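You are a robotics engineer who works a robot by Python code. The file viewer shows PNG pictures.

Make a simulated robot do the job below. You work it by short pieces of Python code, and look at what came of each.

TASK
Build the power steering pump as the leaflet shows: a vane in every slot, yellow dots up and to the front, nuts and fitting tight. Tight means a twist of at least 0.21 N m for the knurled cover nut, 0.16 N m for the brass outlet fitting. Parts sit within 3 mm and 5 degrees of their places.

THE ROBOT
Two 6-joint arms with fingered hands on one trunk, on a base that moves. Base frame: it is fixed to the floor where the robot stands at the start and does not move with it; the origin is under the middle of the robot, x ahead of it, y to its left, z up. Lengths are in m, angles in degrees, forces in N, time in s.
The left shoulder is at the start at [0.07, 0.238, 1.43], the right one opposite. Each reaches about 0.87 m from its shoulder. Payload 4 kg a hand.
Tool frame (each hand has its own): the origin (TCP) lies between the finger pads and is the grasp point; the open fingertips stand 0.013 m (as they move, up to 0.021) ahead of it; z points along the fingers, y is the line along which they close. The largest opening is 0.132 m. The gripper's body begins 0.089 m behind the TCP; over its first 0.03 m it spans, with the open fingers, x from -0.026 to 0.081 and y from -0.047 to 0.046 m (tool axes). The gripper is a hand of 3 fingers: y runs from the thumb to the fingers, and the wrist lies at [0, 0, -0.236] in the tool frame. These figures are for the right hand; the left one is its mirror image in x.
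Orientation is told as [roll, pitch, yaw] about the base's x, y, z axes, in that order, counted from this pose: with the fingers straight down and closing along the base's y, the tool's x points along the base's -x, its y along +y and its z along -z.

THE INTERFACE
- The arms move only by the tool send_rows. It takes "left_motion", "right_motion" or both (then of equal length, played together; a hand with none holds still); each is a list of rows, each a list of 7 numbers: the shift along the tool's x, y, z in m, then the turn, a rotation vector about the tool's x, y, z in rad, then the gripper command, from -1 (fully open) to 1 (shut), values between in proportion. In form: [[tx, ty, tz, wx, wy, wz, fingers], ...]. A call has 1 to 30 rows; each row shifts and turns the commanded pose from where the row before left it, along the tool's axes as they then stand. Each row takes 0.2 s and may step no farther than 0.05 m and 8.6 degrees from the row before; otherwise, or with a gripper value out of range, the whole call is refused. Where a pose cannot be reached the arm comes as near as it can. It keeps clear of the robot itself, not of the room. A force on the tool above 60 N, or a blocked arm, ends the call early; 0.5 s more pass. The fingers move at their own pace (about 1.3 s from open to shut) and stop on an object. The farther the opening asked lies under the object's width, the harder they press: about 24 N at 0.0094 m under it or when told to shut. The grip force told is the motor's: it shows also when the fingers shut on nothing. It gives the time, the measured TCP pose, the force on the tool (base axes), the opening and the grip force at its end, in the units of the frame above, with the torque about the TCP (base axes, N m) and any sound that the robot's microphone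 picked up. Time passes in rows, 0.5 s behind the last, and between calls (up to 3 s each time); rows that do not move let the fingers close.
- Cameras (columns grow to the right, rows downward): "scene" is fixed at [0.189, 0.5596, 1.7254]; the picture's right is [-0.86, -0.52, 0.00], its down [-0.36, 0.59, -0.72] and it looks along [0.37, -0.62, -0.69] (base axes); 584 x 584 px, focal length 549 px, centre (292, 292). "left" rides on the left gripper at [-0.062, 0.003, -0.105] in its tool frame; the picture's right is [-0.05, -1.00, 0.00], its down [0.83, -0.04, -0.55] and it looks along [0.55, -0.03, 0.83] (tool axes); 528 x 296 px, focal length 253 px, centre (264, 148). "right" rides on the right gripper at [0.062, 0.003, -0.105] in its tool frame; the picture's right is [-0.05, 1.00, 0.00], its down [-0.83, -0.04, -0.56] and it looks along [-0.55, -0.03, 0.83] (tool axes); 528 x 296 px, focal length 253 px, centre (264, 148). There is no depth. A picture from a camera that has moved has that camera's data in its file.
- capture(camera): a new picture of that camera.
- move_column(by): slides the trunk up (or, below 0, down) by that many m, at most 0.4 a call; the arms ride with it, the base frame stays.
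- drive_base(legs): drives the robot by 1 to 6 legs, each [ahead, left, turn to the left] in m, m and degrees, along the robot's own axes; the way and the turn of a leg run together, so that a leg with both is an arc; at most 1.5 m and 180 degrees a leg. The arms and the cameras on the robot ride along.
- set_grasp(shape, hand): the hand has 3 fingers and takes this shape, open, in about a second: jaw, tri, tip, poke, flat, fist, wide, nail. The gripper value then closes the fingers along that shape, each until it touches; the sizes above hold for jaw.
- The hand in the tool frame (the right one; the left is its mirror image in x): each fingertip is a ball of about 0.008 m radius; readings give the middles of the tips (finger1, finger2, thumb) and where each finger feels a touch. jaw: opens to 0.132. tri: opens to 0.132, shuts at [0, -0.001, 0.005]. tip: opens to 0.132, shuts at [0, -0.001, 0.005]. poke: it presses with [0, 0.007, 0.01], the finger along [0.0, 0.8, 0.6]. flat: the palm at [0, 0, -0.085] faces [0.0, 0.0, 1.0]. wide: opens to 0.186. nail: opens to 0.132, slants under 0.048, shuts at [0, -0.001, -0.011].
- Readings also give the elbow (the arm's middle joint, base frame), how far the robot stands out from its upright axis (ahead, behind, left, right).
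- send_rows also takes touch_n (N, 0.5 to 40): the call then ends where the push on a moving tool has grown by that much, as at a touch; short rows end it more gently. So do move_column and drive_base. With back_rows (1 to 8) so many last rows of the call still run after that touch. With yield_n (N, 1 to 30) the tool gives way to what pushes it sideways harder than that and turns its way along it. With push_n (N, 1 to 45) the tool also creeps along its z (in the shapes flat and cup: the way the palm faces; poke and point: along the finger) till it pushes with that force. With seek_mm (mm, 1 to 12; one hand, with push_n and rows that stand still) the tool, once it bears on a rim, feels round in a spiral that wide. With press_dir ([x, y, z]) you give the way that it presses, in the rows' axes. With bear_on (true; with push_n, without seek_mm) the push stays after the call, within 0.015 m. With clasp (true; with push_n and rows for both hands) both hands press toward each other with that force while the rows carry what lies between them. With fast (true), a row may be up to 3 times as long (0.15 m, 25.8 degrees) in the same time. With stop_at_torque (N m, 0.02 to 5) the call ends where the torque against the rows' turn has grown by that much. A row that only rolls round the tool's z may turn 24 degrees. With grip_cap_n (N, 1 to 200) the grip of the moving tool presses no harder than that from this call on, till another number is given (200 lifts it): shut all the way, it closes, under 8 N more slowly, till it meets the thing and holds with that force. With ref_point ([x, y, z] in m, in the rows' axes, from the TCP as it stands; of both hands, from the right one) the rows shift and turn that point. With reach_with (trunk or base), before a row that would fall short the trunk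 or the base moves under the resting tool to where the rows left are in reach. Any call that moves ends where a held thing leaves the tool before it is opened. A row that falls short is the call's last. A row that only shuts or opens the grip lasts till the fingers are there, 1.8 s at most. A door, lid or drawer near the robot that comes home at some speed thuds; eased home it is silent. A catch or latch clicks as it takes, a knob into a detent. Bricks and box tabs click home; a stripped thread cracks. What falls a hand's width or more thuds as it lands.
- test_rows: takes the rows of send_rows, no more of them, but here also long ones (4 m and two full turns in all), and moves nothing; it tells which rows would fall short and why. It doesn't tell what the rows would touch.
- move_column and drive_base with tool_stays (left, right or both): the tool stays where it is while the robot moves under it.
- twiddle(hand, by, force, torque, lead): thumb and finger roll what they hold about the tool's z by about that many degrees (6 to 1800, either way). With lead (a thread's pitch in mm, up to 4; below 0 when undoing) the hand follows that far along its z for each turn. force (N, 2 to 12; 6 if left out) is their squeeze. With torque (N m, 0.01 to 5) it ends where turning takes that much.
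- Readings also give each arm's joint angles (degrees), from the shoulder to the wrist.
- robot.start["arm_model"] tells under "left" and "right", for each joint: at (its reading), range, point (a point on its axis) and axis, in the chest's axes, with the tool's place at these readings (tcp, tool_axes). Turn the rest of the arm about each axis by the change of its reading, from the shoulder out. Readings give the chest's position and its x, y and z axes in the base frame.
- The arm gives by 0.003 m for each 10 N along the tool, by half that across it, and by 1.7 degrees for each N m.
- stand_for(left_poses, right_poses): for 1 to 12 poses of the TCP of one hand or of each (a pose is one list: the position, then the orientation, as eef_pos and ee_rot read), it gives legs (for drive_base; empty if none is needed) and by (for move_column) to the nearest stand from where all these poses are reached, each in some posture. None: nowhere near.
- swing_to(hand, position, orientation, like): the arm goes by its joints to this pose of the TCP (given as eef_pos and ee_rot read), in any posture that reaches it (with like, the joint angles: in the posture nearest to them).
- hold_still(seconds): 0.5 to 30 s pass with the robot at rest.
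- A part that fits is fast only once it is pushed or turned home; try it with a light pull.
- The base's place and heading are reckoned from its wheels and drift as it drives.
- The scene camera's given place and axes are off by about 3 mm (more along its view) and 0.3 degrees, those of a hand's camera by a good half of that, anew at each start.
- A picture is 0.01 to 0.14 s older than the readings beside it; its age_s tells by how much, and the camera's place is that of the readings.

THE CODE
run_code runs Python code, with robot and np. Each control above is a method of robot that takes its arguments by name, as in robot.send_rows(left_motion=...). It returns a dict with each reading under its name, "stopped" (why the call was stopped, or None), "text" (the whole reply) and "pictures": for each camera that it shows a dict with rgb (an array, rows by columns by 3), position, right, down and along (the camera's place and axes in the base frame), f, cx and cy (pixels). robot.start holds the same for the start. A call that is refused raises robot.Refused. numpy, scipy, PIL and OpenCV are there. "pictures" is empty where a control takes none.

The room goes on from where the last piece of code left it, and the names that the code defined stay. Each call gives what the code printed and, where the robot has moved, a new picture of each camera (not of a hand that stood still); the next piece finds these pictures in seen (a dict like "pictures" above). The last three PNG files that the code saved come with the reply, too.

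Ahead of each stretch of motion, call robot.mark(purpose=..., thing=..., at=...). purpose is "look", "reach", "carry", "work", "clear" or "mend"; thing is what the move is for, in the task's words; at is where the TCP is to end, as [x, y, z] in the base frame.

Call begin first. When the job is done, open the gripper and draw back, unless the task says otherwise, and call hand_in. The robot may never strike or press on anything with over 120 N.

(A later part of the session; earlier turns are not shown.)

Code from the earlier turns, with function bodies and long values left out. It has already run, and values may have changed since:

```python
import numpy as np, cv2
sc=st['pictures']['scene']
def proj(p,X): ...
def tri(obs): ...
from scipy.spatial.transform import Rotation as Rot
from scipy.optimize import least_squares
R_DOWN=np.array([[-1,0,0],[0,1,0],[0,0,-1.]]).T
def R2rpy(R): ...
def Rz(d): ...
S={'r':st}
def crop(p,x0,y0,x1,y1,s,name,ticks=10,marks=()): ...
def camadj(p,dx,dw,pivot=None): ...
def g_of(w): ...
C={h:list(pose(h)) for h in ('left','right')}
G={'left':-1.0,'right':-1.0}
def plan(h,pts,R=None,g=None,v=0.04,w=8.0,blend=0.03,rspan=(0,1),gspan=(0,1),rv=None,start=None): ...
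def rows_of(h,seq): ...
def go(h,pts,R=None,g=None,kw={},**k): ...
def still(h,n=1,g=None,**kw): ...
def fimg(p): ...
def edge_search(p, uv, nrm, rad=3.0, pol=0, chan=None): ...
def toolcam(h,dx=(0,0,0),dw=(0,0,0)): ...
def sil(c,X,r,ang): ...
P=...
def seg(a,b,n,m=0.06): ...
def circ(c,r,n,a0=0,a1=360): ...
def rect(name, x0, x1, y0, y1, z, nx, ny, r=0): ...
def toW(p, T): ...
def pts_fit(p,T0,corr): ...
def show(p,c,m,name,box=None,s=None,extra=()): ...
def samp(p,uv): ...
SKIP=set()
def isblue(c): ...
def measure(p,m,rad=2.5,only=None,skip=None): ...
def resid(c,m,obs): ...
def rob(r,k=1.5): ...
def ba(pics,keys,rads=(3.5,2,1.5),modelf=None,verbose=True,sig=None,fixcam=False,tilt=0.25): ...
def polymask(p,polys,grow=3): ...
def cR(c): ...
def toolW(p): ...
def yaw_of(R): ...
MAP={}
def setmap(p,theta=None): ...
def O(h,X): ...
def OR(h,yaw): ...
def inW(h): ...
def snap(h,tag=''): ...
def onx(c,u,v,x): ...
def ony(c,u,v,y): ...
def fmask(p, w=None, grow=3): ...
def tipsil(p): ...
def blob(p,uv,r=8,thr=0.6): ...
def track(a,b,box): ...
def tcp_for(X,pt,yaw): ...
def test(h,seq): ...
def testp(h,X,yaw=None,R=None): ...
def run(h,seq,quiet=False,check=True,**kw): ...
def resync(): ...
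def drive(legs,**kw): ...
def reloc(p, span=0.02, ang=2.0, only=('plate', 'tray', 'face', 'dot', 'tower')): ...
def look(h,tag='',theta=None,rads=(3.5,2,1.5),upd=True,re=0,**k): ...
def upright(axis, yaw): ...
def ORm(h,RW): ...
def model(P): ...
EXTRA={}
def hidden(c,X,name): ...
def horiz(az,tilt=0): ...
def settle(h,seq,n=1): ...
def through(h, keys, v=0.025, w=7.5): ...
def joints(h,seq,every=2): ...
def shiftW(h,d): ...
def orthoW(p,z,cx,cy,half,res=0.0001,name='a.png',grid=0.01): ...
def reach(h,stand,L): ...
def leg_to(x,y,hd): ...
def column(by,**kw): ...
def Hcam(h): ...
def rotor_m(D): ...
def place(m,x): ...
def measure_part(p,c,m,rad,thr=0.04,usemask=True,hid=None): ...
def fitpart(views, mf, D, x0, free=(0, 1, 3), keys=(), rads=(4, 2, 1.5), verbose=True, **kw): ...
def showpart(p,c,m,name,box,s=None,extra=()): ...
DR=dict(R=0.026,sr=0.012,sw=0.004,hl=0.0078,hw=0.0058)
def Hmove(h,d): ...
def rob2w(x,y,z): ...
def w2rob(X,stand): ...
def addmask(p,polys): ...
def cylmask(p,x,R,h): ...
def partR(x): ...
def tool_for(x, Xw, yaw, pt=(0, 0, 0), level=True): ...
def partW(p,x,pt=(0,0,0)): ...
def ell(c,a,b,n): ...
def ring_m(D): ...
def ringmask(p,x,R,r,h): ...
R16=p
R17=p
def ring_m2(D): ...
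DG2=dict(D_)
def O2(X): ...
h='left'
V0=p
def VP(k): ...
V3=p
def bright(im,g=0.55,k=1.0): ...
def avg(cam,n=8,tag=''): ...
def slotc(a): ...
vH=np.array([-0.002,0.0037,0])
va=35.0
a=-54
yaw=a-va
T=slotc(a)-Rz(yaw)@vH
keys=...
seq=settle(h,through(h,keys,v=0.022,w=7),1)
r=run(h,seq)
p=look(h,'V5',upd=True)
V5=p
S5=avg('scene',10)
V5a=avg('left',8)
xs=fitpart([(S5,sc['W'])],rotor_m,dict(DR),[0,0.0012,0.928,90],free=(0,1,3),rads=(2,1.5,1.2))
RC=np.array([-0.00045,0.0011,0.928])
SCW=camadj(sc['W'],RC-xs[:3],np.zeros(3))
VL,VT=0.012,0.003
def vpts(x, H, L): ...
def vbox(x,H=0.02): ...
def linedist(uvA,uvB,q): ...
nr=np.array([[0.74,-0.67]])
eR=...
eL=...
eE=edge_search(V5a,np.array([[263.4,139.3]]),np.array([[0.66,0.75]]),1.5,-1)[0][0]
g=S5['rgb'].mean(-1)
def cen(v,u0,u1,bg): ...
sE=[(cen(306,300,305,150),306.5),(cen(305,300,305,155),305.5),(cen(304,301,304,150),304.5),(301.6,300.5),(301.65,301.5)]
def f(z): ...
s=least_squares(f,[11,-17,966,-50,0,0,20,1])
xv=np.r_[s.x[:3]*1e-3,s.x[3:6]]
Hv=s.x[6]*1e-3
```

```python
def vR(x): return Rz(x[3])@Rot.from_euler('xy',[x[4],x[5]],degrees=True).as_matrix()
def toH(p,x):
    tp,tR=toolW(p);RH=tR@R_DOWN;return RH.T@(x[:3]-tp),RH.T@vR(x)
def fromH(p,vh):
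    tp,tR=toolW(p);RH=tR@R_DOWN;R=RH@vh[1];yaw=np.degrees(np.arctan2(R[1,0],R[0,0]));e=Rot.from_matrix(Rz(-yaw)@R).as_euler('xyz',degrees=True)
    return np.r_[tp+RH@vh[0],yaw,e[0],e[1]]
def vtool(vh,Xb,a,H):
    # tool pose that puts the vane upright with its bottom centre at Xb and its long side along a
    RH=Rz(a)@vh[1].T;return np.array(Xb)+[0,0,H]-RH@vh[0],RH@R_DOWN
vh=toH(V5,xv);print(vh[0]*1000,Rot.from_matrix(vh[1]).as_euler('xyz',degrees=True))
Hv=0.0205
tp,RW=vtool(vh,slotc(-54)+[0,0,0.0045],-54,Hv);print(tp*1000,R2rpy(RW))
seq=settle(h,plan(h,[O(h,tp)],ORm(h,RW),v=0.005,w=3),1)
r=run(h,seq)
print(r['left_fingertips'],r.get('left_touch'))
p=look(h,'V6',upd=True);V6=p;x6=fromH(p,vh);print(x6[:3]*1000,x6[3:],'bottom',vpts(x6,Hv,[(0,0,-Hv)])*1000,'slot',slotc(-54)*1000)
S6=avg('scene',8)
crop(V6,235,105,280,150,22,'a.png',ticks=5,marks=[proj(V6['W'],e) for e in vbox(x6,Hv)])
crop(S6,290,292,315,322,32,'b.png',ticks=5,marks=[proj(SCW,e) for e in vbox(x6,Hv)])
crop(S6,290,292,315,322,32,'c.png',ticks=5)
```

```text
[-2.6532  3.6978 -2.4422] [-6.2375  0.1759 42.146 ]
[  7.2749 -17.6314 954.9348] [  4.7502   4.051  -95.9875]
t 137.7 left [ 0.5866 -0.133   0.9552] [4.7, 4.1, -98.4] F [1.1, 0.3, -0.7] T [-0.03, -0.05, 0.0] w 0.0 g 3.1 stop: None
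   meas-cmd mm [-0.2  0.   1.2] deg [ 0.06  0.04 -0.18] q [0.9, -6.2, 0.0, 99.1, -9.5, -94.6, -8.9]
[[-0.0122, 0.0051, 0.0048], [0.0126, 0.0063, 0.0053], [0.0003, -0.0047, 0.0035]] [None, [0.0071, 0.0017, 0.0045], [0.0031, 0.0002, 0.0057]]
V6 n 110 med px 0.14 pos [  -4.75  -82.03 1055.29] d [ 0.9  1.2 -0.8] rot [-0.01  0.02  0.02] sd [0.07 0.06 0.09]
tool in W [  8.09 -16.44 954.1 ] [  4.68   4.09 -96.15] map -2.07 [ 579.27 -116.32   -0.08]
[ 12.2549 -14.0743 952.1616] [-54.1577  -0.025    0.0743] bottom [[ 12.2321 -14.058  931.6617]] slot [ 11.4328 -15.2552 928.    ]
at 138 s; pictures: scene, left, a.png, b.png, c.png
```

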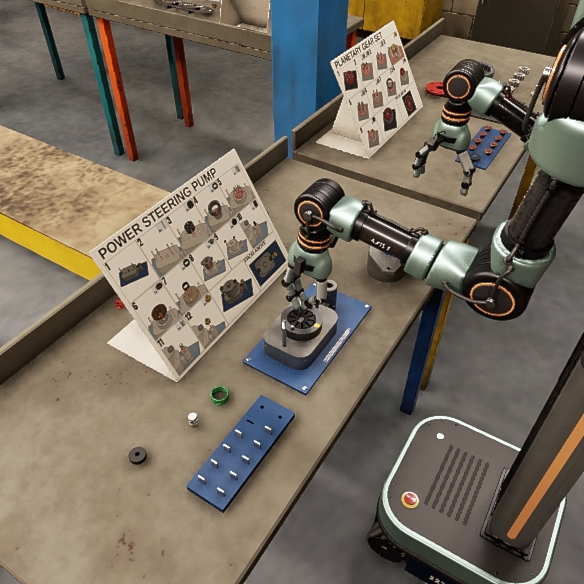

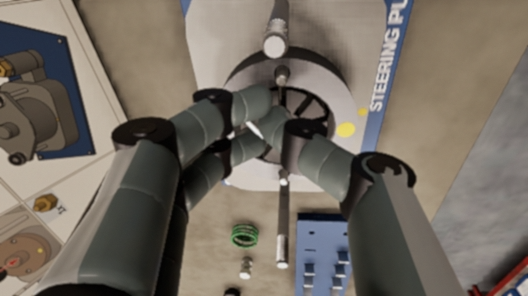

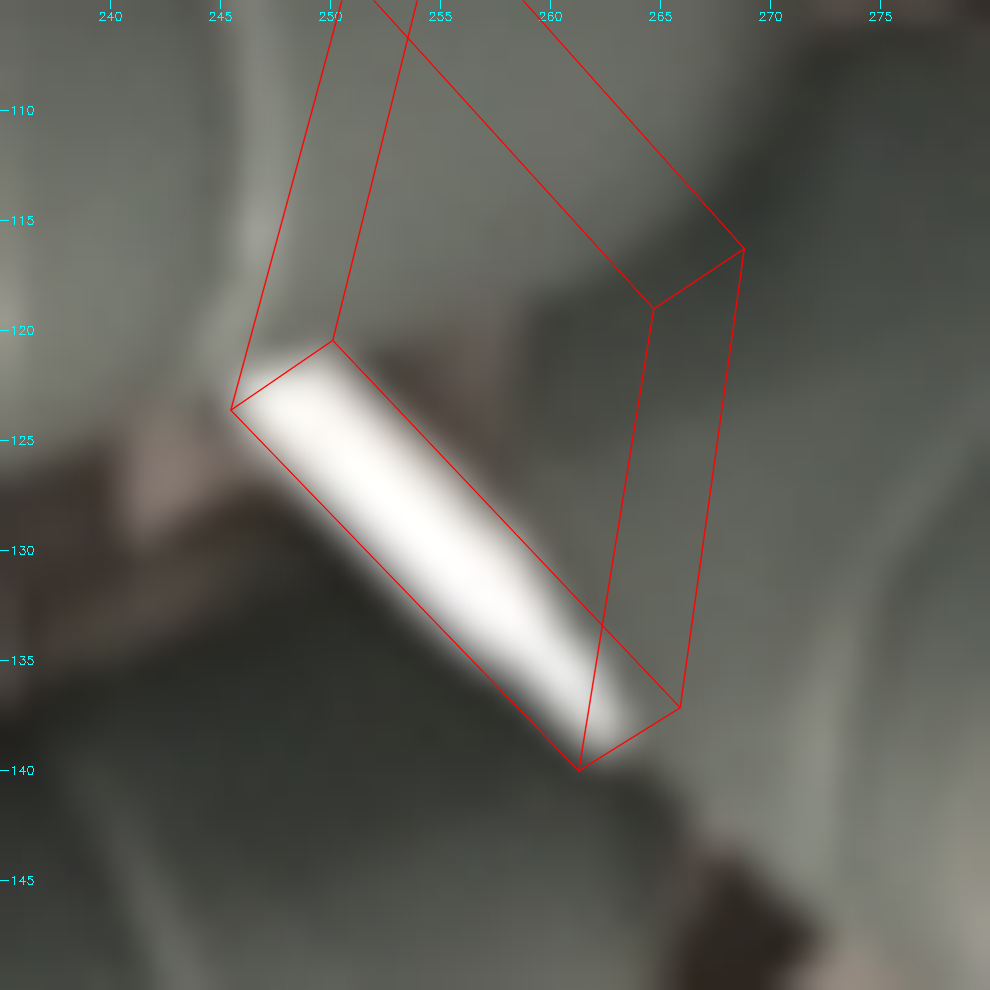

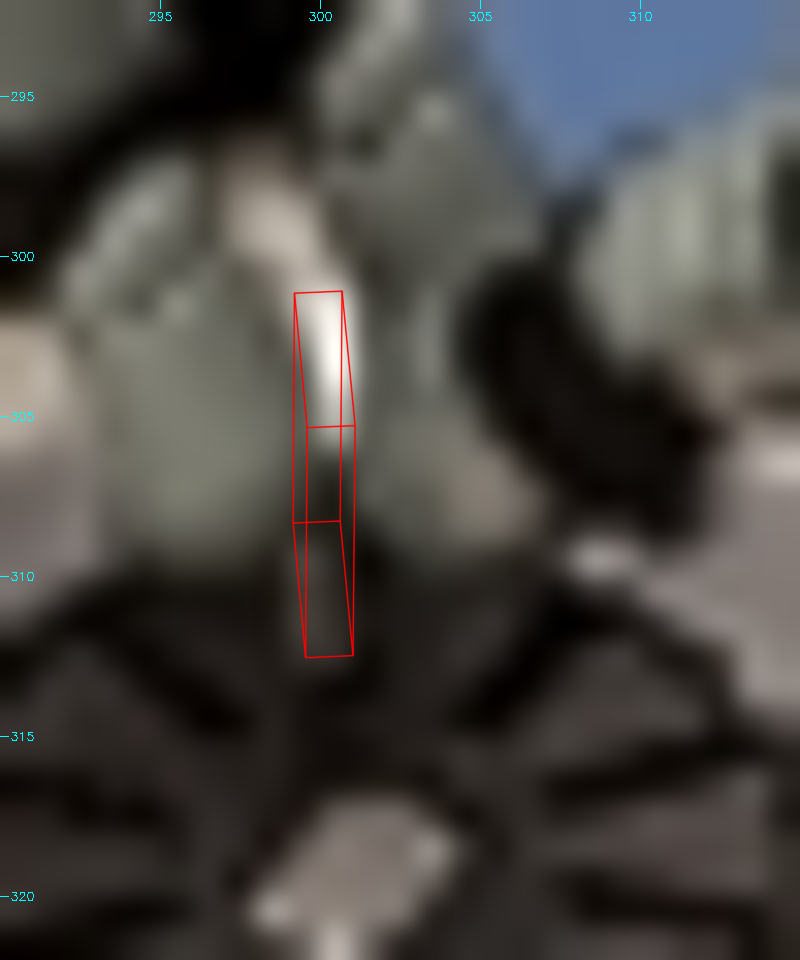

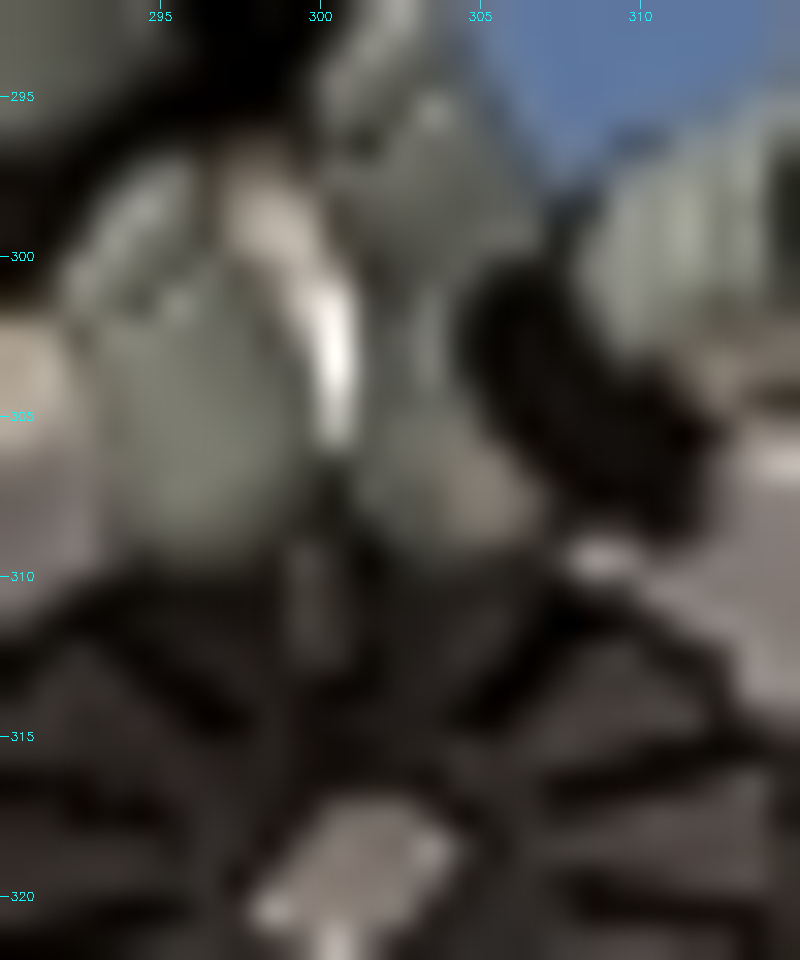

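```python
tp,RW=vtool(vh,slotc(-54)+[-0.0001,-0.0001,0.0015],-54,Hv)
r=run(h,[(O(h,tp),ORm(h,RW),1.0)]*2)
p=look(h,'V7',upd=True);V7=p;x7=fromH(p,vh);b=vpts(x7,Hv,[(0,0,-Hv)])[0];print(x7[3:],'bottom err (radial,lateral,z)',Rz(54)@(b-slotc(-54))*1000)
print(track(V6,V7,(243,118,266,141)))
S7=avg('scene',8)
crop(np.clip(S7['rgb']*2,0,255),290,292,315,322,32,'b.png',ticks=5,marks=[proj(SCW,e) for e in vbox(x7,Hv)[:2]])
print(S7['rgb'][300:317,297:305].mean(-1).round().astype(int))
```

```text
t 138.2 left [ 0.5857 -0.1346  0.9545] [4.7, 4.1, -98.4] F [0.0, -0.1, 0.2] T [-0.02, -0.01, 0.0] w 0.0 g 3.3 stop: None
   meas-cmd mm [-0.1 -0.3  2.6] deg [ 0.06  0.04 -0.34] q [0.7, -6.4, 0.0, 98.9, -9.7, -94.3, -8.9]
V7 n 107 med px 0.13 pos [  -5.46  -83.32 1053.58] d [ 0.5 -0.   0.5] rot [ 0.02 -0.01  0.23] sd [0.06 0.05 0.09]
tool in W [  7.38 -17.67 952.43] [  4.71   4.12 -96.1 ] map -1.96 [ 579.03 -116.39   -0.58]
[-54.1058   0.016    0.0801] bottom err (radial,lateral,z) [0.0665 0.0654 1.9974]
[-0.02 -0.05]
[[ 79 120 174 177  81  58  74  87]
 [ 95  75 141 180 117  51  69  90]
 [ 98  84 126 208 182  81  97 112]
 [104  92  91 200 223 104 100 101]
 [108 101  84  96 179  95 100 123]
 [113 106  97  68 120  97 102 112]
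 [118 110  94  57  58 105 110 116]
 [112  95  73  42  35 104 101 102]
 [ 95  78  51  28  30  81  80 102]
 [ 65  51  48  69  28  36  67  77]
 [ 27  21  20  66  28  16  25  38]
 [ 23  18  20  69  33  21  18  32]
 [ 33  26  22  43  32  24  22  38]
 [ 32  32  21   8   8  21  25  21]
 [ 13  34  19  19  24  25  23   9]
 [ 32  36  25  17  19  28  31  40]
 [ 37  34  22  21  26  27  21  39]]
at 138 s; pictures: scene, b.png
```

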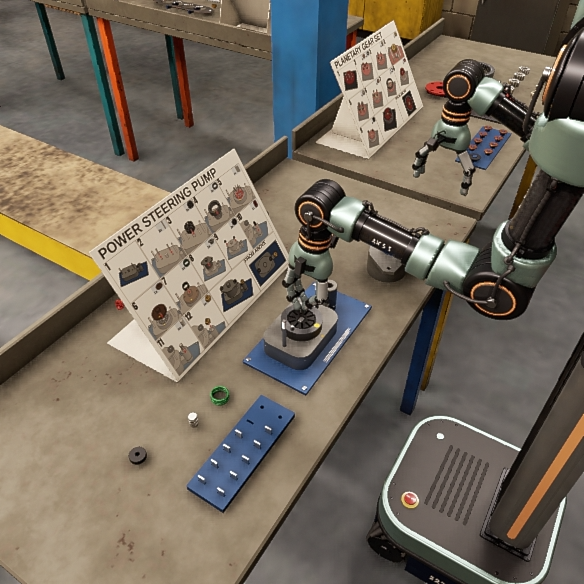

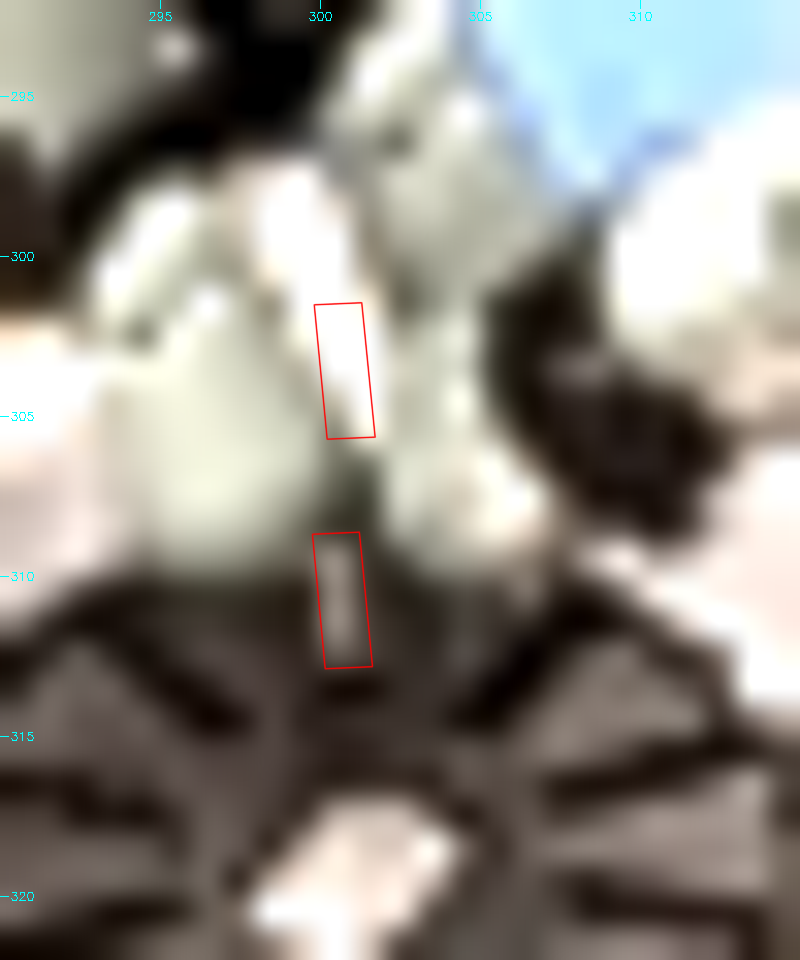

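```python
c0=C[h][0].copy()
r=run(h,[(c0-[0,0,z],C[h][1],1.0) for z in (0.002,0.004)],touch_n=2)
print(r['left_fingertips'],r.get('left_touch'))
p=look(h,'V8',upd=False);V8=p;x8=fromH(p,vh);b=vpts(x8,Hv,[(0,0,-Hv)])[0];print(x8[3:],'bottom err (radial,lateral,z)',Rz(54)@(b-slotc(-54))*1000)
print(track(V7,V8,(243,118,266,141)))
crop(V8,235,105,280,150,22,'a.png',ticks=5,marks=[proj(V8['W'],e) for e in vbox(x8,Hv)[:1]])
```

```text
t 139.1 left [ 0.5854 -0.1346  0.949 ] [4.7, 4.1, -98.4] F [-0.3, -0.1, -0.2] T [-0.01, 0.0, 0.0] w 0.0 g 3.5 stop: None
   meas-cmd mm [-0.4 -0.3  1.1] deg [ 0.06  0.04 -0.34] q [0.8, -6.4, 0.0, 98.1, -9.7, -93.5, -8.7]
[[-0.0122, 0.0051, 0.0048], [0.0126, 0.0063, 0.0053], [0.0003, -0.0047, 0.0035]] [None, [0.0071, 0.0023, 0.0045], [0.0024, 0.0006, 0.0049]]
V8 n 101 med px 0.15 pos [  -4.95  -83.77 1049.34] d [ 0.9 -0.6 -0.3] rot [0.01 0.01 0.33] sd [0.06 0.05 0.09]
[-54.1176  -0.0019   0.0859] bottom err (radial,lateral,z) [ 0.7328  0.1845 -2.2582]
[0.05 0.09]
at 139 s; pictures: scene, left, a.png
```

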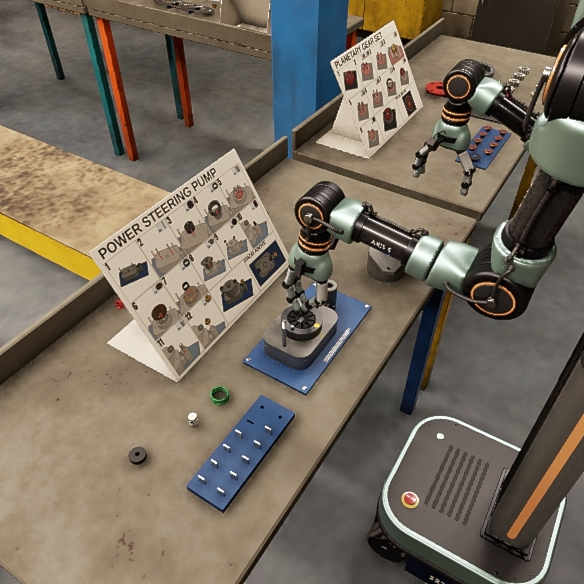

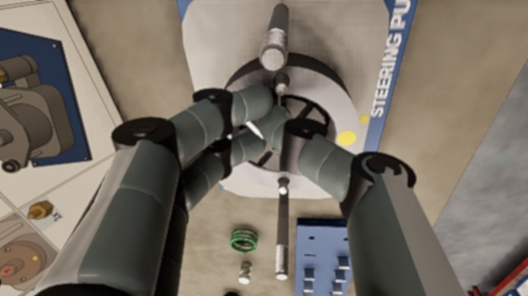

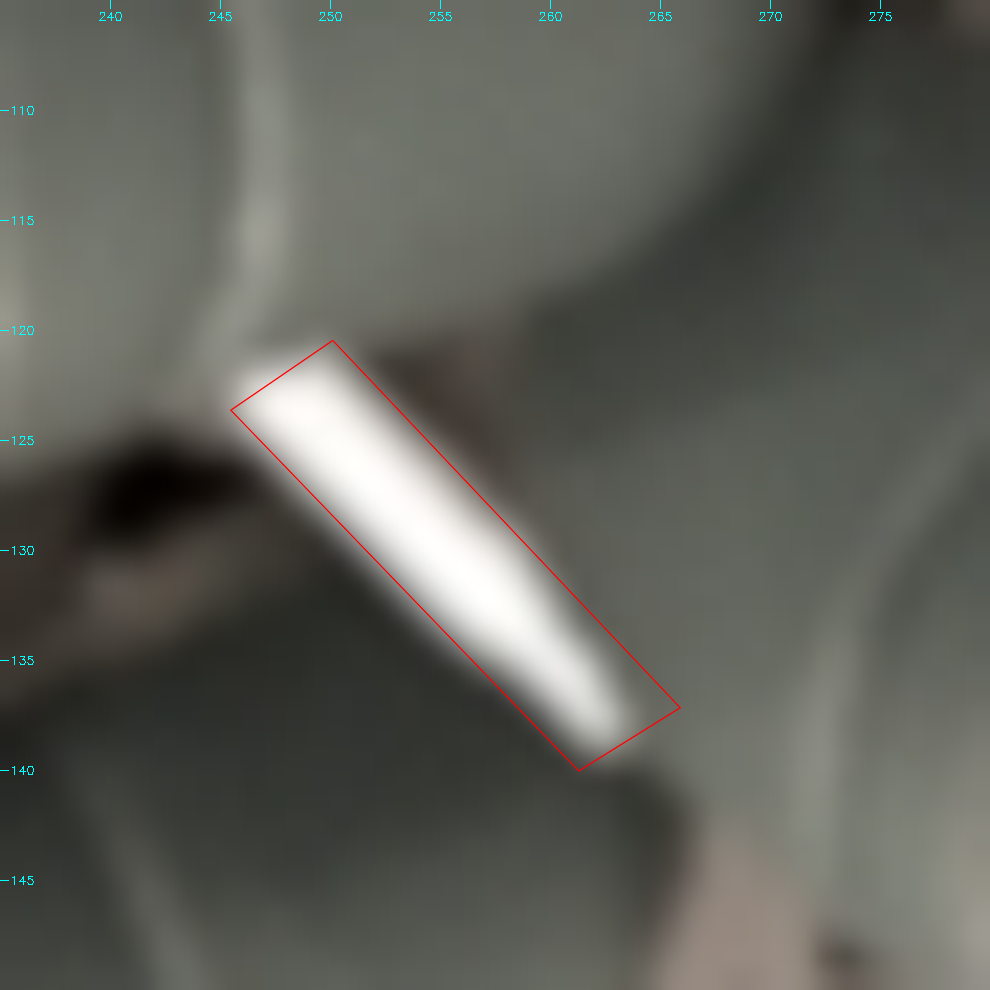

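```python
def handpts(tips):
    out=[]
    for i,t in enumerate(tips):
        y=abs(t[1]);sg=1 if i<2 else -1;x=t[0] if i<2 else 0
        if i<2: h1=np.interp(y,[.003,.019,.074],[.0194,.0343,.067]);h2=np.interp(y,[.003,.019,.074],[.0324,.0426,.0536]);z1=np.interp(y,[.003,.019,.074],[-.014,-.015,-.02]);z2=np.interp(y,[.003,.019,.074],[-.047,-.05,-.055])
        else: h1=np.interp(y,[.0045,.026,.075],[.0172,.0346,.0706]);h2=np.interp(y,[.0045,.026,.075],[.0408,.053,.0562]);z1=-.0185;z2=np.interp(y,[.0045,.026,.075],[-.0414,-.0456,-.0513])
        J=np.array([[x,t[1],t[2]],[x,sg*h1,z1],[x,sg*h2,z2],[x,sg*.033,-.082]]);rr=[.008,.0105,.013,.013]
        for k in range(3):
            for s_ in np.linspace(0,1,8): out.append(np.r_[J[k]+(J[k+1]-J[k])*s_,rr[k]+(rr[k+1]-rr[k])*s_])
    return np.array(out)
OBS={'dwlL':(0,0.0358,0.003,0.9373),'dwlR':(0,-0.0334,0.003,0.9373),'studL':(0,0.0631,0.004,0.979),'studR':(0,-0.0607,0.004,0.979),'ring':(0,0.0011,0.042,0.9283),'shaft':(0,0.0011,0.008,0.9305),'tower':(0,-0.1097,0.0174,0.933),'face':(0,0,0.09,0.9075)}
def clear(tp,RW,tips,obs=None):
    hp=handpts(tips);X=tp+hp[:,:3]@RW.T;res={}
    for n,(x,y,r,z) in (obs or OBS).items():
        d=np.hypot(np.maximum(np.hypot(X[:,0]-x,X[:,1]-y)-r,0),np.maximum(X[:,2]-z,0))-hp[:,3];res[n]=round(d.min()*1000,1)
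    return res
def tips_w(w): return [[-0.012,w/2+0.0085,0.0051],[0.012,w/2+0.0085,0.0051],[0,-w/2-0.0088,0.0042]]
tp,tR=toolW(V8)
for dz in (0,3,4,5,6):
    print(dz,clear(tp-[0,0,dz*1e-3],tR,S['r']['left_fingertips']),clear(tp-[0,0,dz*1e-3],tR,tips_w(0.008)))
print(tri([(R17['W'],*blob(R17,(260.5,72),16)),(R16['W'],*blob(R16,(257.5,134),18)),(V0['W'],*blob(V0,(126,39),13))]))
```

```text
0 {'dwlL': np.float64(34.3), 'dwlR': np.float64(3.0), 'studL': np.float64(58.9), 'studR': np.float64(20.5), 'ring': np.float64(6.6), 'shaft': np.float64(8.7), 'tower': np.float64(55.5), 'face': np.float64(27.4)} {'dwlL': np.float64(38.0), 'dwlR': np.float64(7.6), 'studL': np.float64(61.8), 'studR': np.float64(23.4), 'ring': np.float64(6.7), 'shaft': np.float64(8.0), 'tower': np.float64(56.4), 'face': np.float64(27.5)}
3 {'dwlL': np.float64(33.9), 'dwlR': np.float64(1.8), 'studL': np.float64(58.9), 'studR': np.float64(20.5), 'ring': np.float64(3.6), 'shaft': np.float64(6.4), 'tower': np.float64(55.0), 'face': np.float64(24.4)} {'dwlL': np.float64(37.6), 'dwlR': np.float64(6.8), 'studL': np.float64(61.8), 'studR': np.float64(23.4), 'ring': np.float64(3.7), 'shaft': np.float64(5.8), 'tower': np.float64(56.0), 'face': np.float64(24.5)}
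4 {'dwlL': np.float64(33.8), 'dwlR': np.float64(1.5), 'studL': np.float64(58.9), 'studR': np.float64(20.5), 'ring': np.float64(2.6), 'shaft': np.float64(5.6), 'tower': np.float64(54.9), 'face': np.float64(23.4)} {'dwlL': np.float64(37.5), 'dwlR': np.float64(6.6), 'studL': np.float64(61.8), 'studR': np.float64(23.4), 'ring': np.float64(2.7), 'shaft': np.float64(5.2), 'tower': np.float64(55.9), 'face': np.float64(23.5)}
5 {'dwlL': np.float64(33.8), 'dwlR': np.float64(1.4), 'studL': np.float64(58.9), 'studR': np.float64(20.5), 'ring': np.float64(1.6), 'shaft': np.float64(4.9), 'tower': np.float64(54.8), 'face': np.float64(22.4)} {'dwlL': np.float64(37.5), 'dwlR': np.float64(6.5), 'studL': np.float64(61.8), 'studR': np.float64(23.4), 'ring': np.float64(1.7), 'shaft': np.float64(4.5), 'tower': np.float64(55.8), 'face': np.float64(22.5)}
6 {'dwlL': np.float64(33.8), 'dwlR': np.float64(1.4), 'studL': np.float64(58.9), 'studR': np.float64(20.5), 'ring': np.float64(0.6), 'shaft': np.float64(4.3), 'tower': np.float64(54.6), 'face': np.float64(21.4)} {'dwlL': np.float64(37.4), 'dwlR': np.float64(6.5), 'studL': np.float64(61.8), 'studR': np.float64(23.4), 'ring': np.float64(0.7), 'shaft': np.float64(4.0), 'tower': np.float64(55.7), 'face': np.float64(21.5)}
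(array([0.    , 0.0015, 0.9272]), [array([-0.1, -0.1]), array([0.1, 0.1]), array([ 0., -0.])])
at 139 s; pictures: none, as the robot has not moved
```

```python
c0=C[h][0].copy();c1=c0-[0,0,0.004]
r=run(h,[(c0-[0,0,z],C[h][1],1.0) for z in (0.002,0.004)],touch_n=2)
print(r['left_fingertips'],r.get('left_touch'))
if not r['stopped']:
    go_=g_of(0.010)
    robot.mark(purpose='clear',thing='vane',at=[float(v) for v in c1+[0,0,0.04]])
    r=run(h,[(c1,C[h][1],go_)]+[(c1+[0,0,z],C[h][1],go_) for z in (0.005,0.02,0.04)])
p=look(h,'V9',upd=False);V9=p
crop(V9,190,20,360,190,6,'a.png')
S9=avg('scene',4);crop(S9,280,285,330,335,18,'b.png',ticks=5)
```

```text
t 139.9 left [ 0.586  -0.1357  0.9463] [4.7, 4.1, -98.4] F [-0.3, -1.6, -0.4] T [0.0, 0.0, 0.01] w 0.0 g 2.8 stop: None
   meas-cmd mm [ 0.2 -1.4  2.4] deg [ 0.06  0.04 -0.34] q [0.9, -6.3, 0.0, 97.3, -9.6, -92.8, -8.6]
[[-0.0122, 0.0051, 0.0048], [0.0126, 0.0063, 0.0053], [0.0003, -0.0047, 0.0035]] [None, [0.0069, 0.0023, 0.0053], [0.0027, -0.0003, 0.0047]]
t 142.0 left [ 0.5867 -0.1349  0.9866] [4.9, 4.1, -97.9] F [-0.2, -0.2, 0.5] T [0.0, 0.01, -0.01] w 0.0109 g 0.0 stop: None
   meas-cmd mm [ 0.9 -0.6  2.7] deg [ 0.03 -0.15  0.15] q [1.6, -7.0, 0.0, 104.0, -10.6, -99.9, -9.5]
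V9 n 167 med px 0.16 pos [  -4.06  -83.15 1086.39] d [1.6 0.1 0.8] rot [0.12 0.1  0.3 ] sd [0.09 0.07 0.11]
at 142 s; pictures: scene, left, a.png, b.png
```

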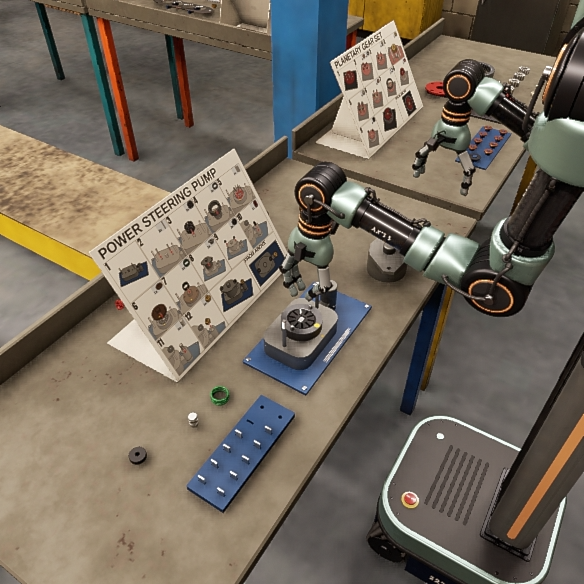

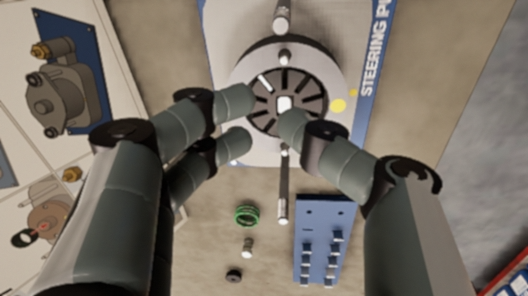

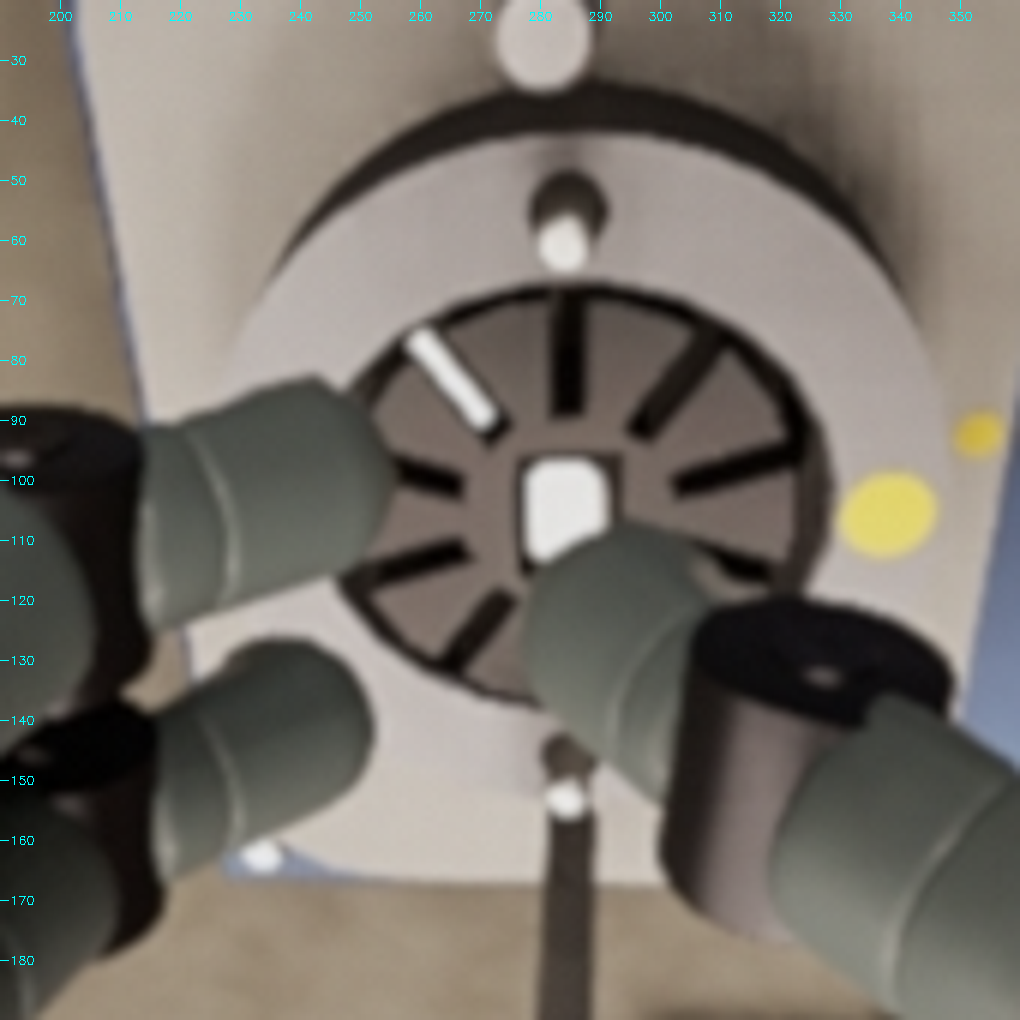

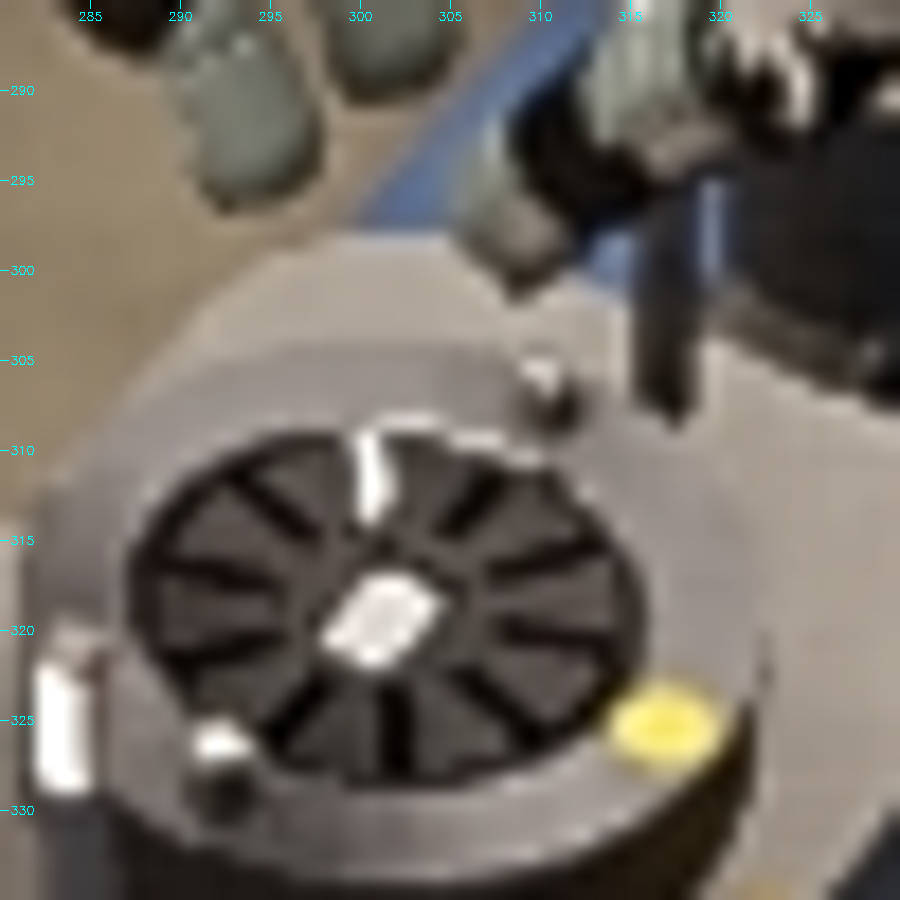

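```python
TH=-2.2
def remap(p): 
    tp,tR=toolW(p);return (TH,p['C'][0]-Rz(TH)@tp)
MAPP=remap(V9);MAPT=remap(V3)
VH0=(np.array([0.0062,0.0006,-0.0021]),Rz(-44)@Rot.from_euler('x',-5.5,degrees=True).as_matrix())
TAKEN=['F0'];FILLED=[-54]
def pockets(P):
    m={}
    for k in TAKEN:
        x,y,_=VP(k);l=0.0066;t=0.002;z=P['tz']
        r_=[seg((x-l,y+1e-4,z),(x-l,y-1e-4,z),1),seg((x-l,y-t,z),(x+l,y-t,z),3,.25),seg((x+l,y-1e-4,z),(x+l,y+1e-4,z),1),seg((x+l,y+t,z),(x-l,y+t,z),3,.25)]
        m['tholeP'+k]=(np.concatenate([a[0] for a in r_]),np.concatenate([a[1] for a in r_]))
    return m
EXTRA['pockets']=pockets
def grasp_pose(k): return vtool(VH0,VP(k)-[0,0,Hv],180,Hv)
def yawof(RW): return R2rpy(RW)[2]
def Rmix(Ra,Rb,s,dyaw):
    # turn by dyaw (deg, may be over 180) about z while blending the small tilt
    return Rz(dyaw*s)@Rot.from_rotvec(s*Rot.from_matrix(Rz(-dyaw)@Rb@Ra.T).as_rotvec()).as_matrix()@Ra
def ynorm(y): return (y+262)%360-262
def to_vane(k):
    tp,RW=grasp_pose(k);hov=tp+[0,0,0.019]
    cur=Rz(-TH)@(C[h][0]-MAPP[1]);Ra=C[h][1];MAP[h]=MAPT;Rb=ORm(h,RW);dy=ynorm(yawof(Rb))-ynorm(yawof(Ra))
    robot.mark(purpose='reach',thing='vane',at=[float(v) for v in O(h,tp)])
    k1=np.array([-0.02,0.06,1.012]);k2=np.r_[hov[0],hov[1]-0.03,hov[2]+0.035]
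    keys=[(O(h,k1),Rmix(Ra,Rb,0.25,dy)),(O(h,k2),Rmix(Ra,Rb,0.92,dy)),(O(h,hov),Rb)]
    seq=settle(h,through(h,keys,v=0.036,w=8),1)
    cl=min(min(clear(Rz(-TH)@(s[0]-MAPT[1]),Rz(-TH)@s[1],tips_w(0.01)).values()) for s in seq);print('rows',len(seq),'least clearance',cl)
    assert cl>5
    r=run(h,seq)
    p=look(h,'hover '+k,upd=False);print('tool err',((toolW(p)[0]-hov)*1000).round(2),R2rpy(toolW(p)[1])-R2rpy(RW));return p
tp,RW=grasp_pose('F1');print(tp,R2rpy(RW))
for a in (18,54,90,126,162,-162,-126,-90,-18):
    for aa in (a,a+180):
        t_,R_=vtool(VH0,slotc(a)-[0,0,0.006],aa,Hv);c_=clear(t_,R_,[[-0.012,0.0057,0.005],[0.012,0.005,0.005],[0,-0.0049,0.0037]]);c2=clear(t_,R_,tips_w(0.01))
        print(a,aa,round(ynorm(yawof(R_))),[ (n,float(min(c_[n],c2[n]))) for n in c_ if min(c_[n],c2[n])<8])
p=to_vane('F1');VA=p
show(p,p['W'],model(P),'a.png',extra=tipsil(p))
```

```text
[-0.0259  0.2622  0.8879] [   3.9622   -3.8176 -136.1321]
18 18 62 [('ring', 2.4), ('shaft', 0.5)]
18 198 -118 [('dwlL', 6.3), ('ring', 2.4), ('shaft', 7.5)]
54 54 98 [('dwlL', 3.6), ('ring', 2.4), ('shaft', 0.4)]
54 234 -82 [('dwlL', 2.6), ('ring', 2.4), ('shaft', 7.2)]
90 90 -226 [('dwlL', 5.9), ('ring', 2.4), ('shaft', 0.3)]
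90 270 -46 [('dwlL', -2.7), ('studL', -6.2), ('ring', 2.4), ('shaft', 7.2)]
126 126 -190 [('dwlL', -3.9), ('studL', -10.8), ('ring', 2.4), ('shaft', 0.4)]
126 306 -10 [('dwlL', -2.1), ('studL', -0.2), ('ring', 2.4), ('shaft', 7.5)]
162 162 -154 [('ring', 2.4), ('shaft', 0.6)]
162 342 26 [('studR', 4.6), ('ring', 2.4)]
-162 -162 -118 [('ring', 2.4), ('shaft', 0.6)]
-162 18 62 [('dwlR', 6.5), ('ring', 2.4), ('shaft', 7.9)]
-126 -126 -82 [('dwlR', 3.7), ('ring', 2.4), ('shaft', 0.6)]
-126 54 98 [('dwlR', 3.5), ('ring', 2.4), ('shaft', 7.1)]
-90 -90 -46 [('dwlR', 5.3), ('ring', 2.4), ('shaft', 0.5)]
-90 90 -226 [('dwlR', -2.9), ('studR', -5.6), ('ring', 2.4), ('shaft', 6.6)]
-18 -18 26 [('ring', 2.4), ('shaft', 0.5)]
-18 162 -154 [('studL', 4.5), ('ring', 2.4), ('shaft', 7.3)]
rows 12 least clearance 20.1
t 145.2 left [0.5636 0.1479 0.9054] [4.3, -3.6, -138.3] F [-0.5, -0.2, 0.2] T [-0.01, -0.02, -0.02] w 0.0109 g 0.0 stop: None
   meas-cmd mm [ 0.1  0.3 -1.5] deg [-0.11 -0.39  0.05] q [5.5, 37.4, 0.0, 67.7, 43.8, -78.9, -61.8]
hover F1 n 56 med px 0.14 pos [ -65.52  230.24 1014.56] d [ 1.7  0.8 -1.6] rot [ 0.1  -0.04 -0.  ] sd [0.47 0.35 0.15]
tool err [ 1.76  0.93 -1.48] [0.299  0.3158 0.0301]
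at 145 s; pictures: scene, left, a.png
```

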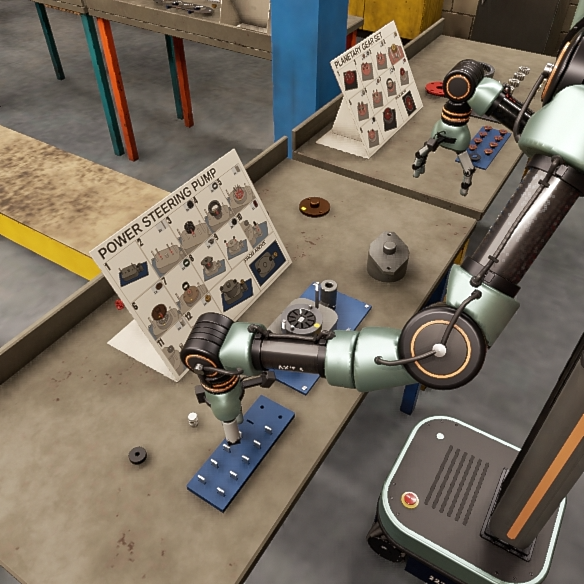

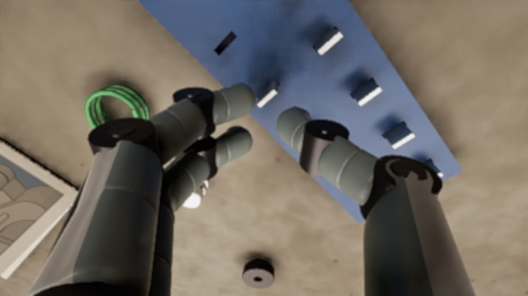

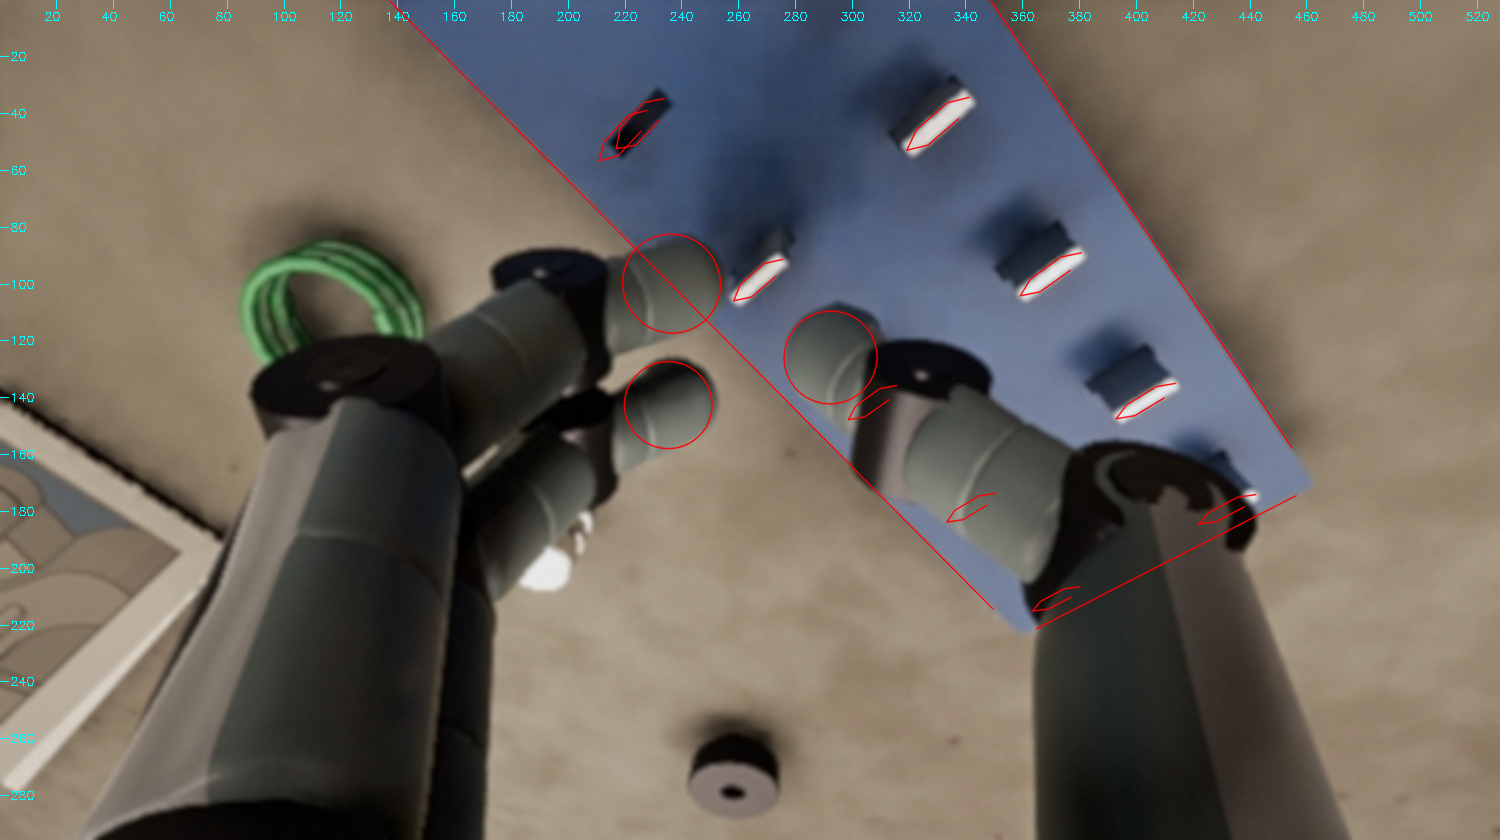

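```python
def grab(k,p,VH=None):
    global MAPT
    tp,RW=vtool(VH or VH0,VP(k)-[0,0,Hv],180,Hv);MAP[h]=remap(p);Rb=ORm(h,RW)
    r=run(h,[(O(h,tp+[0,0,z]),Rb,G[h]) for z in (0.014,0.008,0.003,0.0005)],quiet=True,touch_n=4)
    assert not r['stopped'],r['stopped']
    p=look(h,'at '+k,upd=False);e=toolW(p)[0]-tp;print('tool err',(e*1000).round(2));assert np.abs(e).max()<0.004
    c1=shiftW(h,-e)
    r=run(h,([(c1,C[h][1],G[h])] if np.abs(e).max()>0.0003 else [])+[(c1,C[h][1],1.0)],grip_cap_n=4)
    print(r['left_fingertips'],r.get('left_touch'))
    SKIP.add('vane'+k);q=look(h,'held '+k,upd=False);print('tool err',((toolW(q)[0]-tp)*1000).round(2));MAPT=remap(q)
    return p,q
pa,pb=grab('F1',VA)
vh=toH(pb,np.r_[VP('F1'),180,0,0]);print(vh[0]*1000,Rot.from_matrix(vh[1]).as_euler('xyz',degrees=True))
xx=np.r_[VP('F1'),180,0,0]
crop(pa,235,70,305,140,14,'a.png',ticks=5,marks=[proj(pa['W'],e) for e in vbox(xx,Hv)])
crop(pb,235,70,305,140,14,'b.png',ticks=5,marks=[proj(pb['W'],e) for e in vbox(xx,Hv)])
```

```text
at F1 n 58 med px 0.12 pos [-67.81 228.43 998.85] d [-0.5 -1.2  1.2] rot [ 0.11 -0.02 -0.01] sd [0.35 0.17 0.13]
tool err [-0.44 -0.98  1.81]
t 147.7 left [0.5619 0.1472 0.8891] [4.3, -3.6, -138.3] F [0.3, 0.5, 0.0] T [0.05, 0.01, 0.03] w 0.0001 g 3.6 stop: None
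   meas-cmd mm [-0.2 -0.5  1. ] deg [-0.11 -0.39  0.05] q [6.6, 35.6, 0.0, 63.9, 42.3, -76.7, -63.8]
[[-0.0117, 0.0073, 0.0056], [0.0116, 0.0048, 0.0046], [0.0004, -0.0058, 0.0029]] [[-0.0064, 0.0022, 0.0035], None, [-0.0026, -0.0009, 0.0044]]
held F1 n 45 med px 0.10 pos [-66.83 229.38 996.88] d [-0.1 -1.1  1.1] rot [ 0.05 -0.05  0.04] sd [0.41 0.19 0.13]
tool err [ 0.45  0.02 -0.19]
[ 6.5585  0.2988 -1.8857] [ -5.5418  -0.4496 -44.0505]
at 148 s; pictures: scene, left, a.png, b.png
```

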